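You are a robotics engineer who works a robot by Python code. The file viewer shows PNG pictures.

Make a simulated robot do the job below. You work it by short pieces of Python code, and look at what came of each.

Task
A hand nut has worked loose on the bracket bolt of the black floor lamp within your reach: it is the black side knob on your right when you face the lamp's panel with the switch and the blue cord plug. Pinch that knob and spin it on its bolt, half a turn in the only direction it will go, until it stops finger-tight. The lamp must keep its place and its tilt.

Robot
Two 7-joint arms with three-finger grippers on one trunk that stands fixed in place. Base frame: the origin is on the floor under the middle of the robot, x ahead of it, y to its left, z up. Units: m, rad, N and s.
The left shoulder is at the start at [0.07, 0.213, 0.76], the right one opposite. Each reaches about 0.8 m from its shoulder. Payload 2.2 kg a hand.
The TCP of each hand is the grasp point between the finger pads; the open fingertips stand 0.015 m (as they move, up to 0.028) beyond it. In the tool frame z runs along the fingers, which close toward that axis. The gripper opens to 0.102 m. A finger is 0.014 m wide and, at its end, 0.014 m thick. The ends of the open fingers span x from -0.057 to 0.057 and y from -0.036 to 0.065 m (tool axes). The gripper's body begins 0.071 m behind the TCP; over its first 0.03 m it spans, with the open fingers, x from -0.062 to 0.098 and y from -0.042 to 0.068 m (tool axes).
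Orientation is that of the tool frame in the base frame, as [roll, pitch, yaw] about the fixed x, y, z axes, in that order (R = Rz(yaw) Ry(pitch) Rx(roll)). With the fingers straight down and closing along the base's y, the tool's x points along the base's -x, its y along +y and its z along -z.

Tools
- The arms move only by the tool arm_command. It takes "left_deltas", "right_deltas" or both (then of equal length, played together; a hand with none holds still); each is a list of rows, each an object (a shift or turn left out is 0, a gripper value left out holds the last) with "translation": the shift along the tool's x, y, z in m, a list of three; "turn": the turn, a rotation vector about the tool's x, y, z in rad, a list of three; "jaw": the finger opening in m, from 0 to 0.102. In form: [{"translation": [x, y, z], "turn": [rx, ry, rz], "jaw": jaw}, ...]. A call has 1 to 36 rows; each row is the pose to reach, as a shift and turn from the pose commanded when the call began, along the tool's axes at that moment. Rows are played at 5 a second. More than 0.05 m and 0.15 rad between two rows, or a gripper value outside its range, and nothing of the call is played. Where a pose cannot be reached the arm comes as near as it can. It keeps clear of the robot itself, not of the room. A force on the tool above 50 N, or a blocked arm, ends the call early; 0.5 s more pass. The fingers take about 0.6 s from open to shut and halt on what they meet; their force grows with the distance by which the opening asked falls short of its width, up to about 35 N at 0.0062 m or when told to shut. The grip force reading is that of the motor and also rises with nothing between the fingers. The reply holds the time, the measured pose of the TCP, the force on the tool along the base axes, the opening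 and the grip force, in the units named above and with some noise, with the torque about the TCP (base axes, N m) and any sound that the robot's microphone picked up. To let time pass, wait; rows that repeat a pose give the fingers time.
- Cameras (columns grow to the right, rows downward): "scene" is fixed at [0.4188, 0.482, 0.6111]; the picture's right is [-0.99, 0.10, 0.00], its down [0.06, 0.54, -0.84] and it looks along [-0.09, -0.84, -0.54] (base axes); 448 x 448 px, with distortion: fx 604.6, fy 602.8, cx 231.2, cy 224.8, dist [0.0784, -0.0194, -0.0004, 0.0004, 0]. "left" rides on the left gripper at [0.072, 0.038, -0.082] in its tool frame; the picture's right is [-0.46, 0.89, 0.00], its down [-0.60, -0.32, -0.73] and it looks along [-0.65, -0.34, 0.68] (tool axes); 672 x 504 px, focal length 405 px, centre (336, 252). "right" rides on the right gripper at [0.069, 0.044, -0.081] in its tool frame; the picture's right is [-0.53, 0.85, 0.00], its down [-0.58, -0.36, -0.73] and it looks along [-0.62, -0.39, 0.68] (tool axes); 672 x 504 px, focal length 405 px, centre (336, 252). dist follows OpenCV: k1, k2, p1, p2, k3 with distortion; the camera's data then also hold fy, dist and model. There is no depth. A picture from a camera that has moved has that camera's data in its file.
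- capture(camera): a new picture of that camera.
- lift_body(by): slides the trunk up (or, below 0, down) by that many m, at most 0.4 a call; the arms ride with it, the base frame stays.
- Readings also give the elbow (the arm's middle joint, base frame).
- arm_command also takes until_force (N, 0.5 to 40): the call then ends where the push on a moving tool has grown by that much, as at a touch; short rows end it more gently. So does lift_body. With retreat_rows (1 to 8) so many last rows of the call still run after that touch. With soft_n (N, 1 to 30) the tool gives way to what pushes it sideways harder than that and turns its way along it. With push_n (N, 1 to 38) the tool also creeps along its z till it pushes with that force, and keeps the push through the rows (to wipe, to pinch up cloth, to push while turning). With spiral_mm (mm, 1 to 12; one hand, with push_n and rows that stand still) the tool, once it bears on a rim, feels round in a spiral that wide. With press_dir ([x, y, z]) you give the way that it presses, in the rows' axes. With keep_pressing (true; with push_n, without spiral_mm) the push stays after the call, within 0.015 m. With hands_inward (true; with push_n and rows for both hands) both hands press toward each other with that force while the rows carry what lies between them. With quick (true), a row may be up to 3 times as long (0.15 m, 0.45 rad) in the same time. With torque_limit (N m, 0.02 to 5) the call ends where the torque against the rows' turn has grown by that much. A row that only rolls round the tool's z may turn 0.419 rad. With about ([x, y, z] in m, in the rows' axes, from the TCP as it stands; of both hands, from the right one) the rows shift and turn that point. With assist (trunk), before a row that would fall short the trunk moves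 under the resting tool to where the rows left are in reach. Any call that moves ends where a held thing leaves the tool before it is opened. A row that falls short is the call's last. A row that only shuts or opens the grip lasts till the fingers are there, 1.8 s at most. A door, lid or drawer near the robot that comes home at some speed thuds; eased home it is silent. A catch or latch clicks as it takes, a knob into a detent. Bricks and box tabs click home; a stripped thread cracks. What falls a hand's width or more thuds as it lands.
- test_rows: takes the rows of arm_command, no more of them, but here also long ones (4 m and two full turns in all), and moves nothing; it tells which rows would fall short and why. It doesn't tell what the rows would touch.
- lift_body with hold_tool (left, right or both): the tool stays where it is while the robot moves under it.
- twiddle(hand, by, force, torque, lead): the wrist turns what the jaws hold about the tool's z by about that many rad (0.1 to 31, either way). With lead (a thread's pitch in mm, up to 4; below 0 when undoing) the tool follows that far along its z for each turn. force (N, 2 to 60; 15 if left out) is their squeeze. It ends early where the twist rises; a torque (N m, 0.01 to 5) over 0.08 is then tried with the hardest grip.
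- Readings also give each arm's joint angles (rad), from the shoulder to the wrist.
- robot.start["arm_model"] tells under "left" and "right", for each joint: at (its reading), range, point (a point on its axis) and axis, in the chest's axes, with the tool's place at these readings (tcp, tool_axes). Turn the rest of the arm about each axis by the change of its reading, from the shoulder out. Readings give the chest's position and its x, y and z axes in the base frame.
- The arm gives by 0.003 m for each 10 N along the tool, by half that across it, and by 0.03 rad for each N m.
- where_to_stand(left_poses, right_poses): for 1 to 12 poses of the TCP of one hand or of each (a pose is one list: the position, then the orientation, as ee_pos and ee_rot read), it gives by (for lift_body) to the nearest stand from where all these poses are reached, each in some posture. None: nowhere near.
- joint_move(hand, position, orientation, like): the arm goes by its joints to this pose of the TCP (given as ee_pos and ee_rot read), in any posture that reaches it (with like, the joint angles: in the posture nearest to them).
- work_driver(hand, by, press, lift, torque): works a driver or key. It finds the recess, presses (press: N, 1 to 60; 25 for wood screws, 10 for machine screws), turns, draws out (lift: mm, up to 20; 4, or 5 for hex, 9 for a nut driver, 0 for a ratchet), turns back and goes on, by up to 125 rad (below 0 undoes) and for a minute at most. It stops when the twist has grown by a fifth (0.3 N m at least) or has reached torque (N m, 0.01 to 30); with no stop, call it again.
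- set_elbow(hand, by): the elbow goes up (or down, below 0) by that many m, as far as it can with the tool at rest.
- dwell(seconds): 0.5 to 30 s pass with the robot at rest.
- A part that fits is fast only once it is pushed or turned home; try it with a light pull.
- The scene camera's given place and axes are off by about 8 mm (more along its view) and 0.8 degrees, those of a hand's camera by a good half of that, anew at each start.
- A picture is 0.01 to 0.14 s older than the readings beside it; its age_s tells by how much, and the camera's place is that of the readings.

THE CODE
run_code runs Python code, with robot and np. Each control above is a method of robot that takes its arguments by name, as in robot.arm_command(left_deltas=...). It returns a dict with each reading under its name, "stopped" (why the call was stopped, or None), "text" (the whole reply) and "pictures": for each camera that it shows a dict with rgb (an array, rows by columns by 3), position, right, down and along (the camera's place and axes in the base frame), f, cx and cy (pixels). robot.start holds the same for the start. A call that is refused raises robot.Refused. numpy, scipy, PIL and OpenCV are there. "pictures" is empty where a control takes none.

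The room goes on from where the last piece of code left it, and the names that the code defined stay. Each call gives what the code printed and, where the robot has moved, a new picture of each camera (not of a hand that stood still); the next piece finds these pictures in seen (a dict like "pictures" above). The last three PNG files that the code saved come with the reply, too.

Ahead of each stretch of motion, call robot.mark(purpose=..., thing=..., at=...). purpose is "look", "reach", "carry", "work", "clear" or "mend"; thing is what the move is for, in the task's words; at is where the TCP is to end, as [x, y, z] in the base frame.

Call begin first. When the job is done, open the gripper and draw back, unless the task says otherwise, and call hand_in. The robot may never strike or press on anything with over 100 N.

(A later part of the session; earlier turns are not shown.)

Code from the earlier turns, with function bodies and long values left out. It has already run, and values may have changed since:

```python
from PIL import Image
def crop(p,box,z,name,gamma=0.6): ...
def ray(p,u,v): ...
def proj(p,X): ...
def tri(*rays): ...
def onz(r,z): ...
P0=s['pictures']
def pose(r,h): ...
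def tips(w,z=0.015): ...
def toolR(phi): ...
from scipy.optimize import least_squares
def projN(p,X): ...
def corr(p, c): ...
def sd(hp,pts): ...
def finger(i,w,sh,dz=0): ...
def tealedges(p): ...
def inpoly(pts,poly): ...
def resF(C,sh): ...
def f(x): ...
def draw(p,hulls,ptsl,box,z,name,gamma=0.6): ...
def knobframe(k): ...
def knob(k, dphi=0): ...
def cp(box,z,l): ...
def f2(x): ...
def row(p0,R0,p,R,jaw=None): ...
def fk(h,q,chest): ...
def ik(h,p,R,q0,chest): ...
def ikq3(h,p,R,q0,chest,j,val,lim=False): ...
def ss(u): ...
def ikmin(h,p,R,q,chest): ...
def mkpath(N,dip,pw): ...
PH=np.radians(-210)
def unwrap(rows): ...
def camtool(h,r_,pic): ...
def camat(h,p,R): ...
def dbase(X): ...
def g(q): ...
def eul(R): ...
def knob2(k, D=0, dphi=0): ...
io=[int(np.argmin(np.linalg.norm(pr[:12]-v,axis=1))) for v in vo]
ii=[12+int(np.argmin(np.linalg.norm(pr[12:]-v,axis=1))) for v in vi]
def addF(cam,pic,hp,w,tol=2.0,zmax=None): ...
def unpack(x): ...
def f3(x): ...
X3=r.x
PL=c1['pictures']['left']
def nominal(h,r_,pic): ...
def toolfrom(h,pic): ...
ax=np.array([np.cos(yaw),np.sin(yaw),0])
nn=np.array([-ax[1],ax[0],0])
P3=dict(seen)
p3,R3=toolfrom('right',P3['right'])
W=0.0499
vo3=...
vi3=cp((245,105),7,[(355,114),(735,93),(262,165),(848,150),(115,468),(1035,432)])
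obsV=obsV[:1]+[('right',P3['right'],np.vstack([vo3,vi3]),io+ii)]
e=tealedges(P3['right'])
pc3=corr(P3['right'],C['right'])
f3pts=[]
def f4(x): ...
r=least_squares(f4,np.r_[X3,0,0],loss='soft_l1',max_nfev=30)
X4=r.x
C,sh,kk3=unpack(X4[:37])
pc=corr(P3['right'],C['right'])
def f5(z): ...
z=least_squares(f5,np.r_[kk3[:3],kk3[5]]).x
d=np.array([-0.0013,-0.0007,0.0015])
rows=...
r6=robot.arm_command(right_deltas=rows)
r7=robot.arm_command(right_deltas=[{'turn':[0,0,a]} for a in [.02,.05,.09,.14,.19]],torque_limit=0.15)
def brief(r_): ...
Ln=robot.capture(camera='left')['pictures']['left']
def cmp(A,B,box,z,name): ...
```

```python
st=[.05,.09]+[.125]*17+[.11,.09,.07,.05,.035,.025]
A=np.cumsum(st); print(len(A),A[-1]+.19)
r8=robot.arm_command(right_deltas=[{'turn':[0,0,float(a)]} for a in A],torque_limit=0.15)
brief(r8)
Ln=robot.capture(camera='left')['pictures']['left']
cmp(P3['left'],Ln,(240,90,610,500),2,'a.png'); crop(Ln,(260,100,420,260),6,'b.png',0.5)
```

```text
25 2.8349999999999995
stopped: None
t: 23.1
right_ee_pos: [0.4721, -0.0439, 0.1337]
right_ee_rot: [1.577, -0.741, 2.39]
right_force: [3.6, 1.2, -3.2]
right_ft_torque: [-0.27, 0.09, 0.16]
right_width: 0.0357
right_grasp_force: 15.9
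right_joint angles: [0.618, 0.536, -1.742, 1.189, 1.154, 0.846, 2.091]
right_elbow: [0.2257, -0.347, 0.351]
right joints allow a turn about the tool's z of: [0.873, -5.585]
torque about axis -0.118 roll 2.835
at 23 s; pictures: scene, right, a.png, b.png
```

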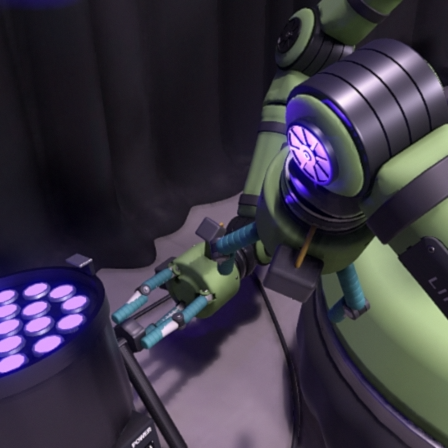

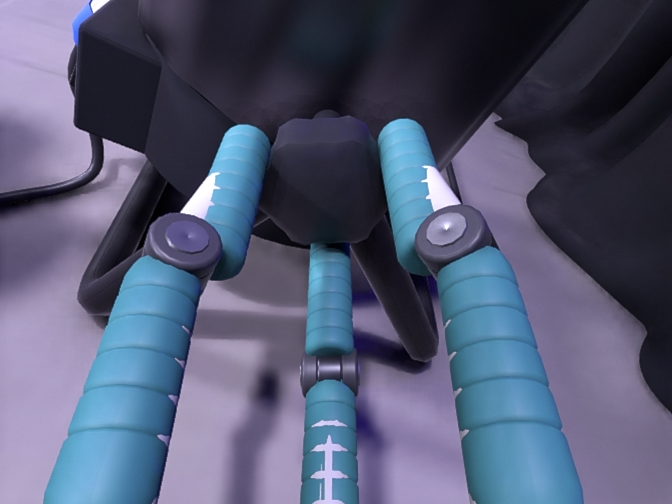

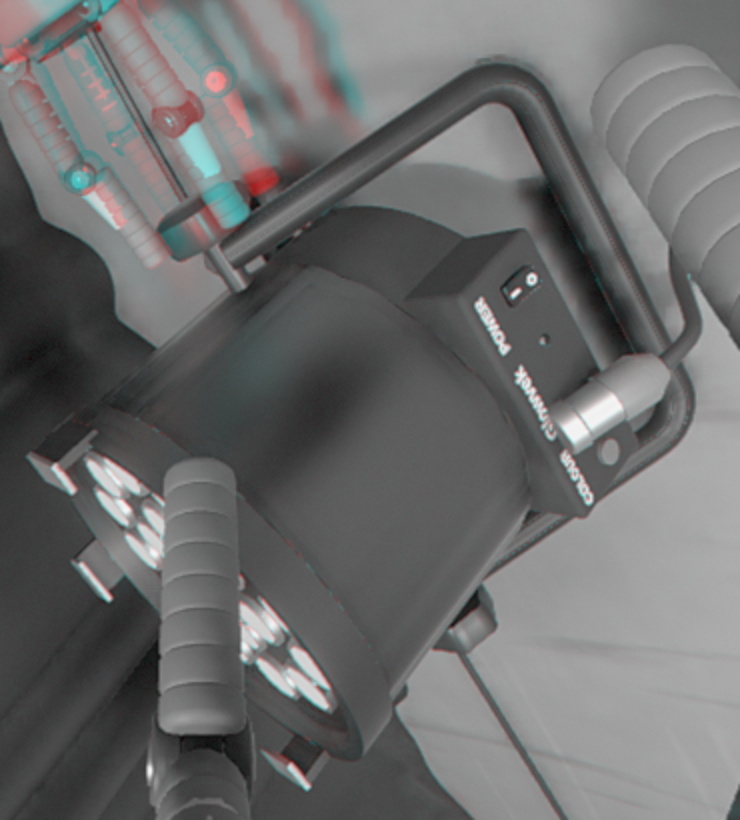

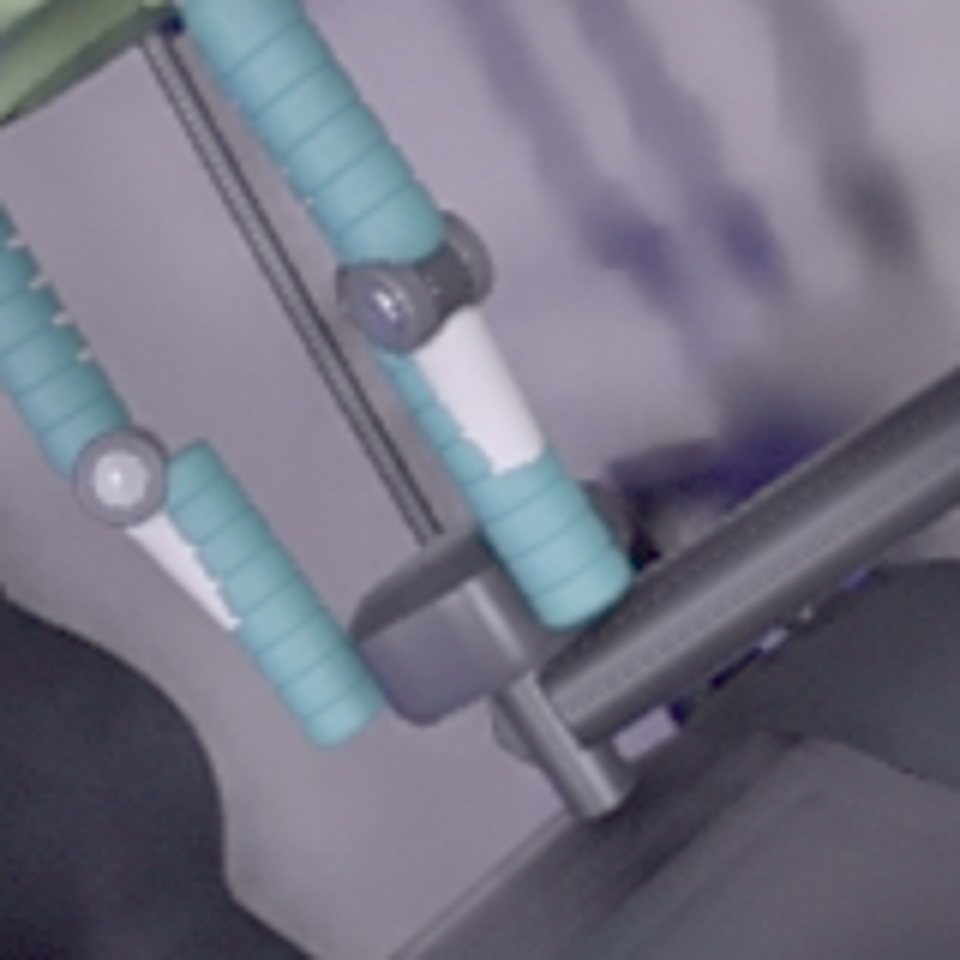

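```python
p8,R8=pose(r8,'right'); d=R8.T@(0.0005*ax+np.array([0,0,-0.0003]))
A=0.018*np.arange(1,33)
r9=robot.arm_command(right_deltas=[{'turn':[0,0,float(a)],'translation':[float(v) for v in d*min(1,a/0.1)]} for a in A],torque_limit=0.18)
brief(r9)
Ln=robot.capture(camera='left')['pictures']['left']
cmp(P3['left'],Ln,(240,90,610,500),2,'a.png'); crop(Ln,(260,100,420,260),6,'b.png',0.5)
```

```text
stopped: stopped in row 22 (right hand): the torque grew by the amount asked; the commanded pose is now the measured one
t: 27.7
right_ee_pos: [0.4719, -0.0436, 0.1337]
right_ee_rot: [1.578, -1.091, 2.389]
right_force: [-1.8, -1.7, -0.1]
right_ft_torque: [0.03, 0.11, -0.03]
right_width: 0.0357
right_grasp_force: 16.1
right_joint angles: [0.642, 0.527, -1.789, 1.178, 1.192, 0.873, 2.431]
right_elbow: [0.229, -0.3418, 0.3574]
right joints allow a turn about the tool's z of: [0.524, -5.76]
stopped in row 22 (right hand): the torque grew by the amount asked; the commanded pose is now the measured one
torque about axis 0.101 roll 3.185
at 28 s; pictures: scene, right, a.png, b.png
```

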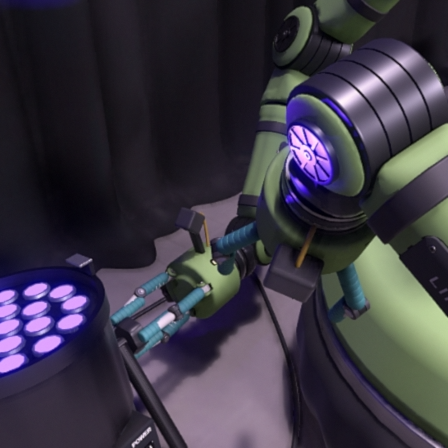

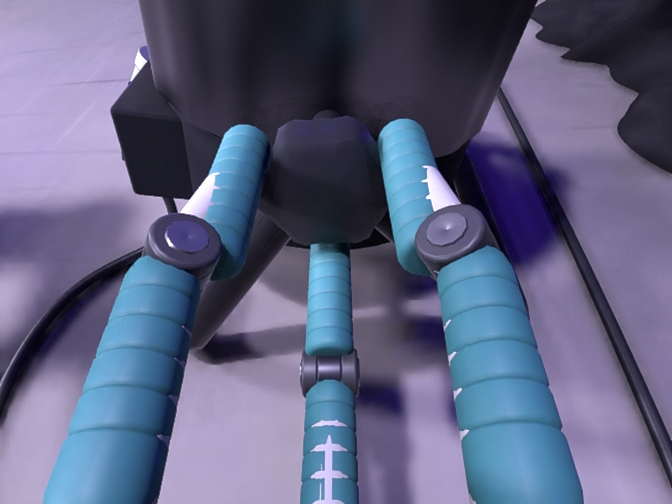

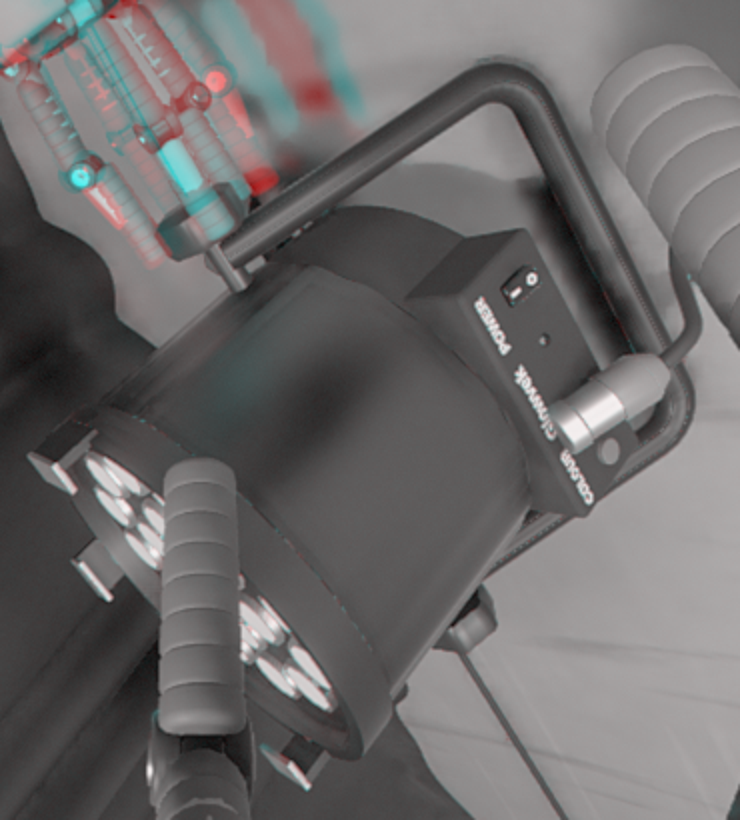

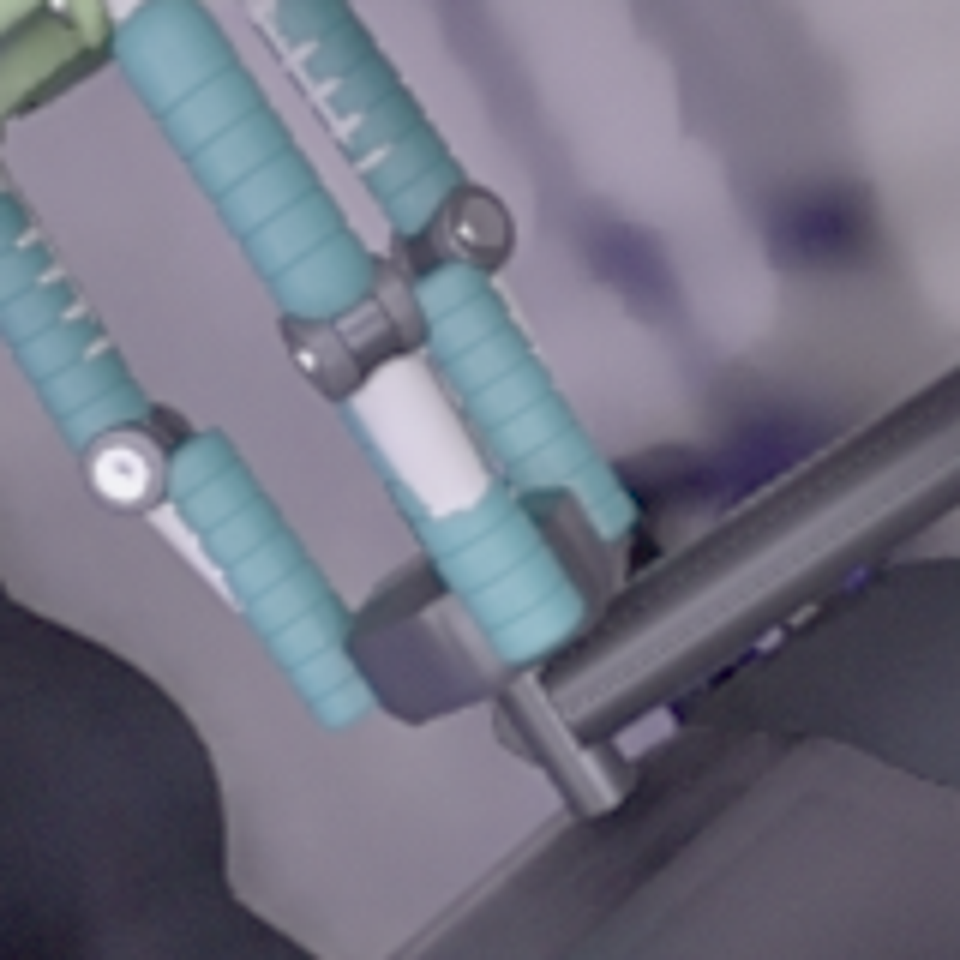

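```python
P4=dict(seen); pc=corr(P4['right'],C['right'])
draw(P4['right'],[projN(pc,knob2(kk3)),projN(pc,knob2(kk3)[:12])],[],(245,105,415,260),7,'a.png',0.5)
crop(P4['right'],(245,105,415,260),7,'b.png',0.5)
p4,R4=toolfrom('right',P4['right']); print(p4,'roll',(np.arctan2(R4[:,0]@-nn,R4[2,0])-PH+.5)%(2*np.pi)-.5)
```

```text
[ 0.4748 -0.0436  0.1329] roll 3.1818572680735224
at 28 s; pictures: a.png, b.png
```

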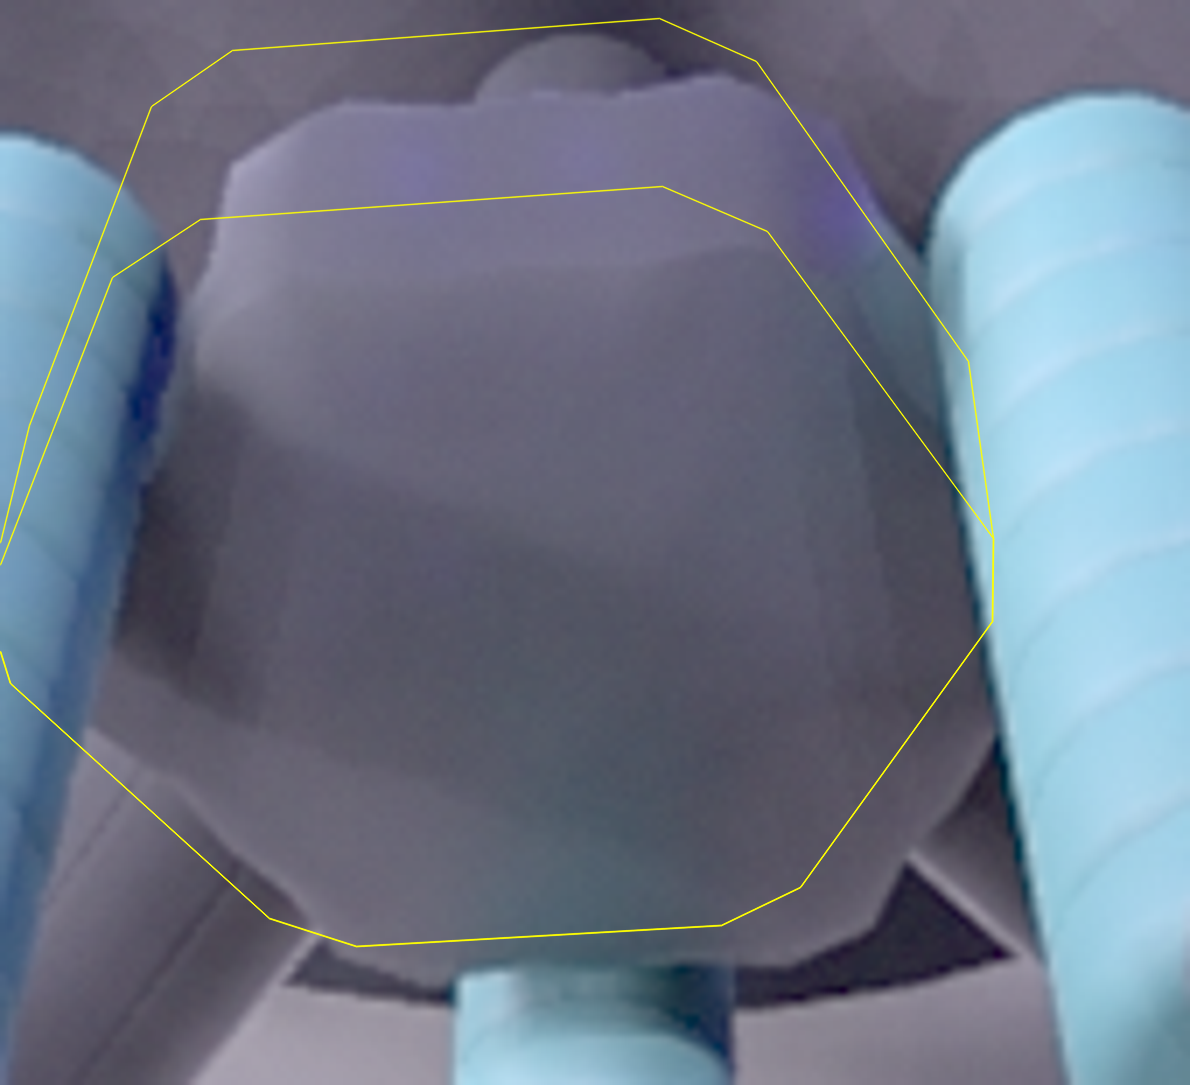

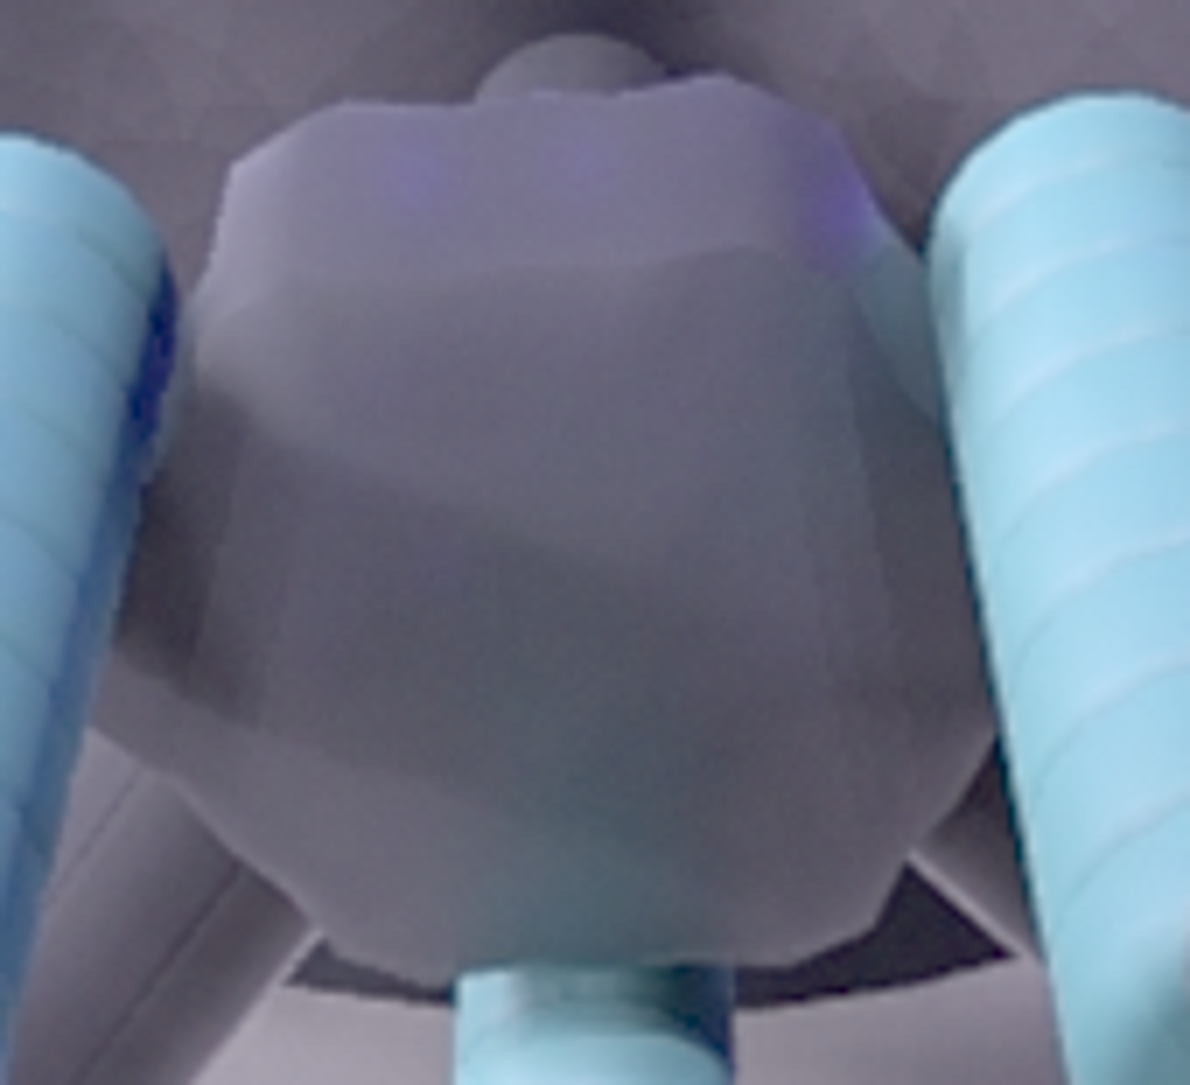

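```python
v4=cp((245,105),7,[(305,272),(757,247),(330,950),(435,980),(785,965),(872,928),(345,100),(725,73),(232,168),(835,125)])
id4=[5,6,1,0,11,10,17,18,16,19]
def f6(z):
    k=kk3.copy();k[:3]=z[:3];k[5]=z[3]
    return (projN(pc,knob2(k)[id4])-v4).ravel()
o=least_squares(f6,np.r_[kk3[:3],kk3[5]+np.pi]); print('in tool',R4.T@(o.x[:3]-p4),'turned deg',np.degrees(o.x[3]-kk3[5]),np.abs(o.fun).max())
cmp(P0['scene'],P4['scene'],(0,240,220,448),4,'a.png')
```

```text
in tool [-0.0003 -0.0001  0.0228] turned deg 180.44250969956926 2.9578926070831244
at 28 s; pictures: a.png
```

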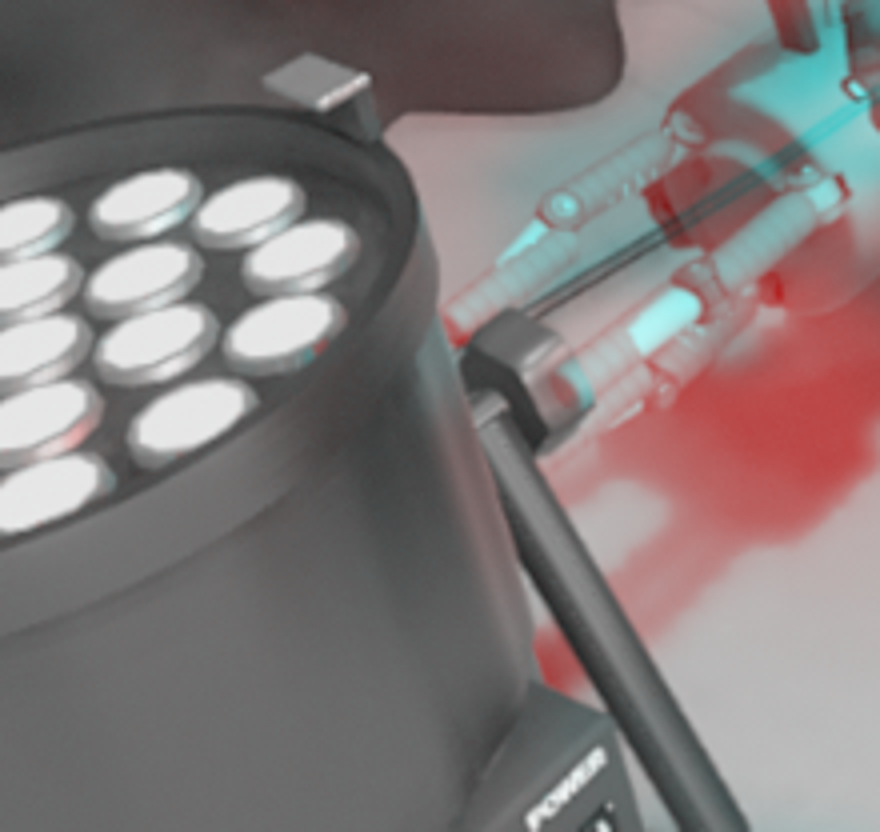

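```python
robot.mark(purpose="clear",thing="black side knob (hand nut): let go",at=[float(v) for v in p4-0.085*ax])
rows=[{'translation':[0,0,-z],'jaw':j} for z,j in [(0,.046),(0,.058),(.002,.07),(.010,.082),(.025,.094),(.045,.102),(.064,.102),(.078,.102),(.085,.102)]]
t_=robot.test_rows(right_deltas=rows)['text']; print(t_)
if 'every row' in t_:
    r10=robot.arm_command(right_deltas=rows); brief(r10)
    Ln=robot.capture(camera='left')['pictures']['left']; Sn=robot.capture(camera='scene')['pictures']['scene']
    cmp(PL,Ln,(240,90,610,500),3,'a.png'); cmp(P0['scene'],Sn,(0,240,220,448),4,'b.png')
    Rn=robot.capture(camera='right')['pictures']['right']; crop(Rn,(255,15,400,165),8,'c.png',0.5)
```

```text
every row is in reach
stopped: None
t: 30.4
right_ee_pos: [0.4143, -0.106, 0.1332]
right_ee_rot: [1.573, -1.08, 2.392]
right_force: [0.0, 0.0, -0.2]
right_ft_torque: [0.04, 0.01, -0.02]
right_width: 0.1
right_grasp_force: 0.2
right_joint angles: [0.562, 0.73, -1.808, 1.346, 1.127, 0.967, 2.395]
right_elbow: [0.1912, -0.3933, 0.3675]
right joints allow a turn about the tool's z of: [0.524, -0.873]
torque about axis 0.035 roll 3.174
at 30 s; pictures: scene, right, a.png, b.png, c.png
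```

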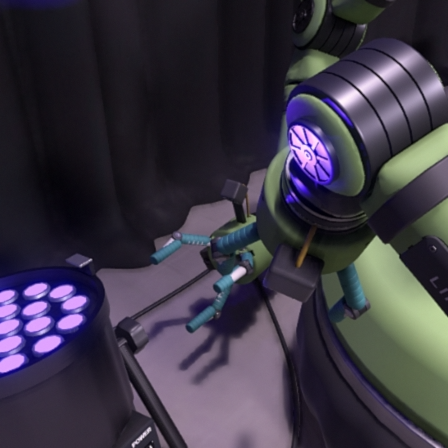

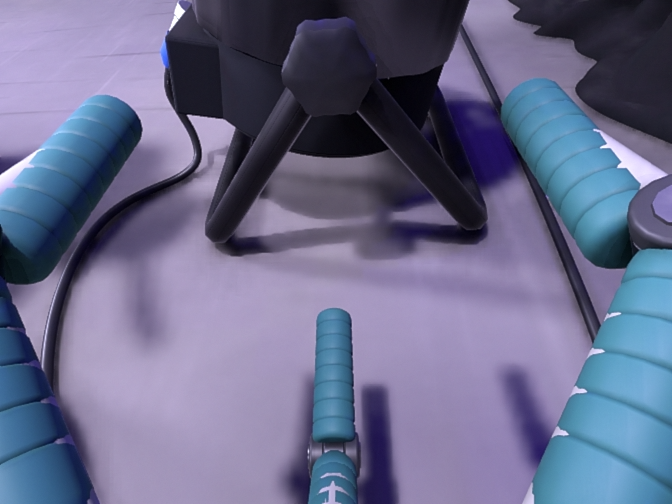

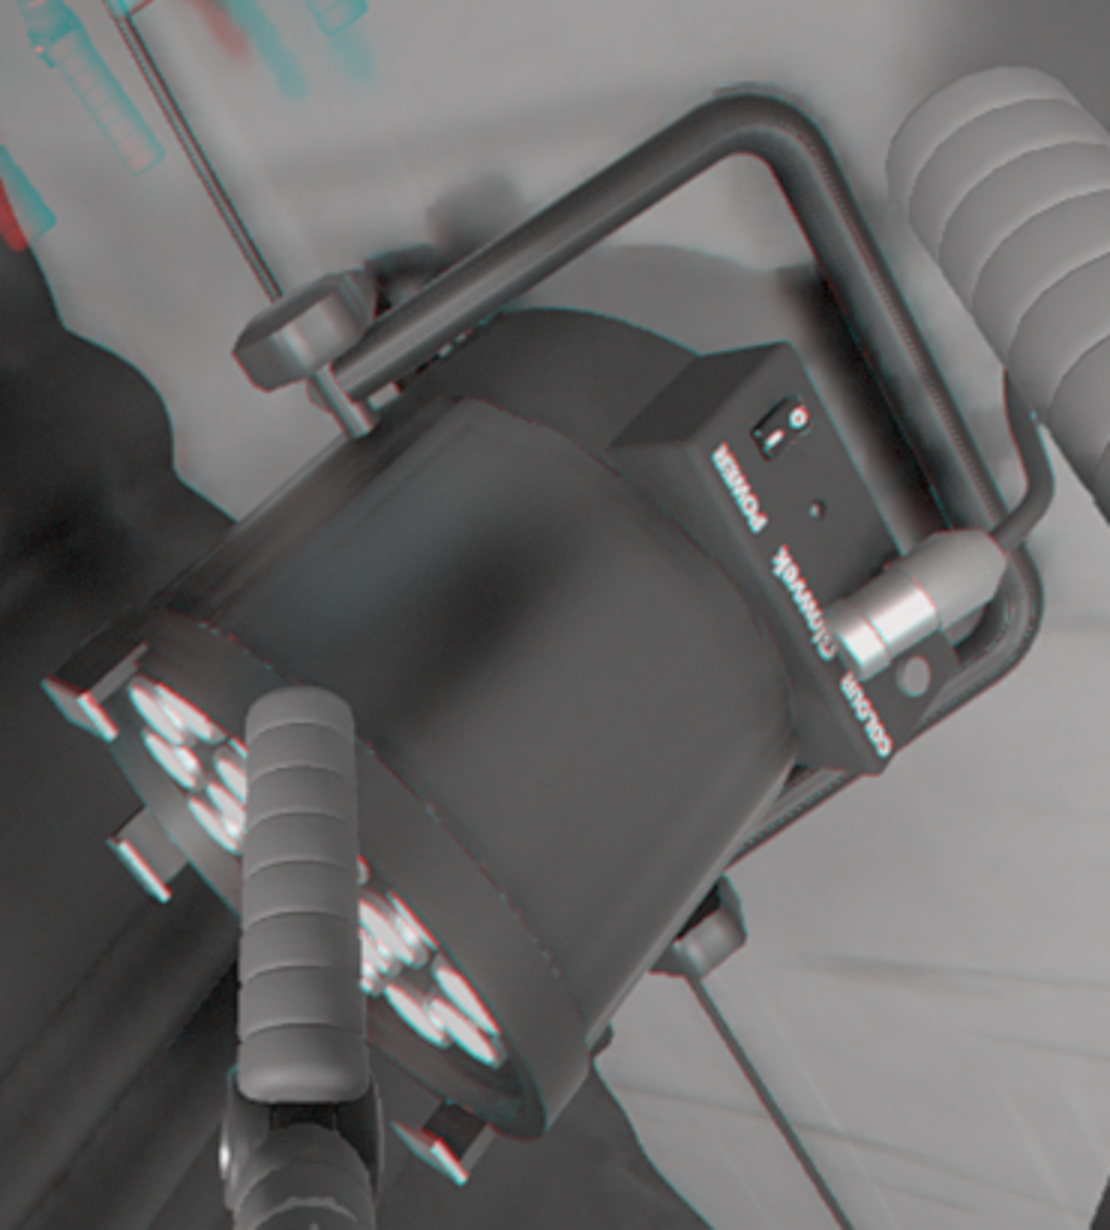

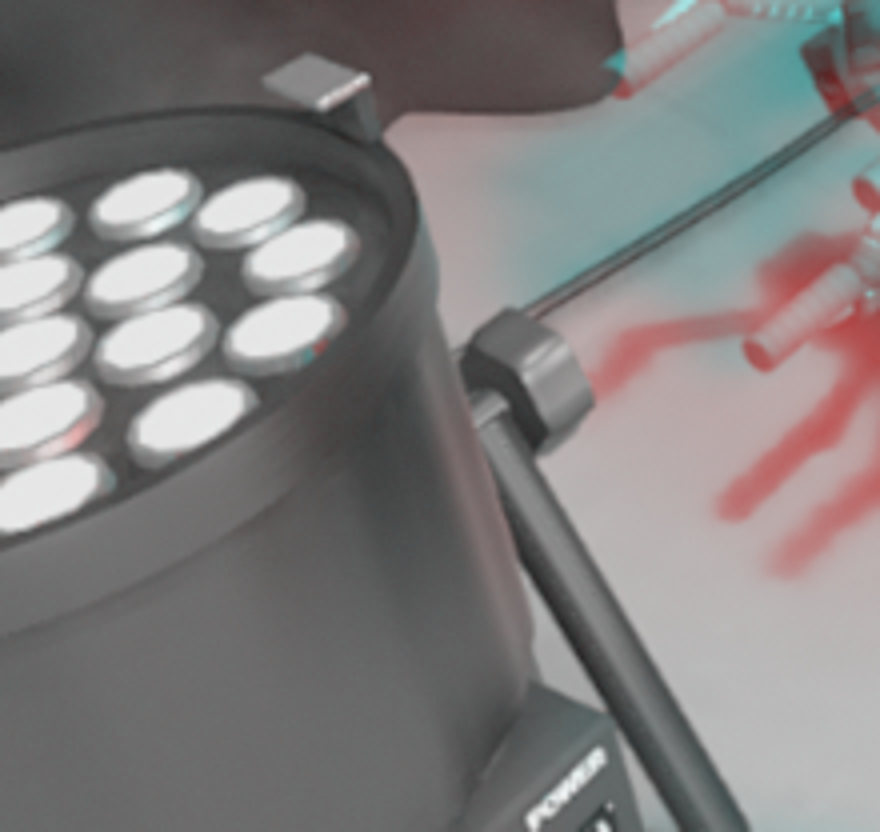

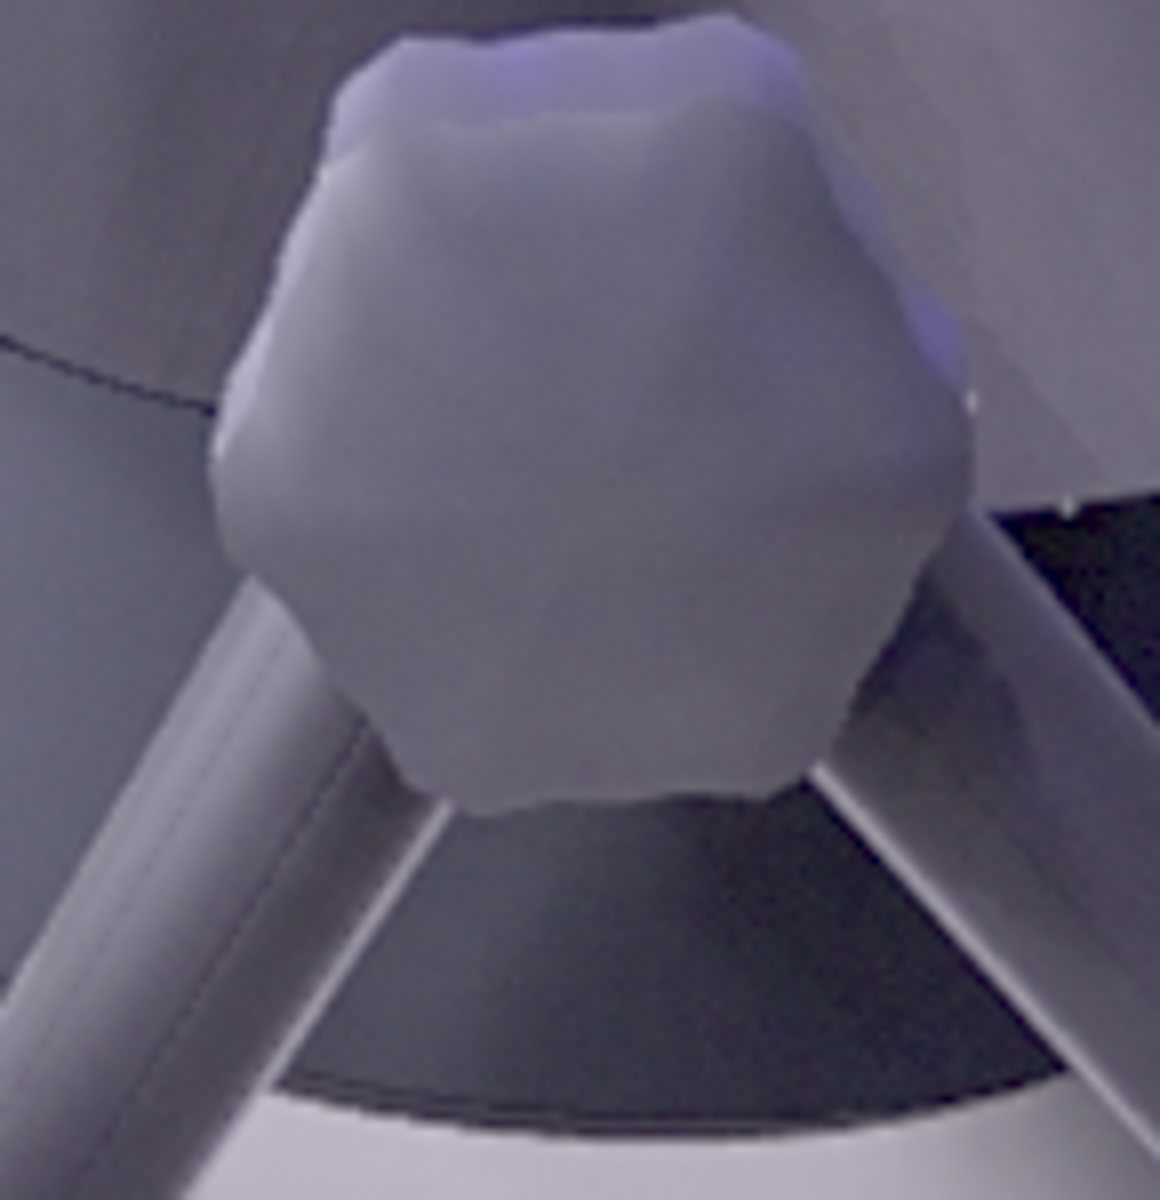

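Request:
hand_in()

```text
Handed in.
```

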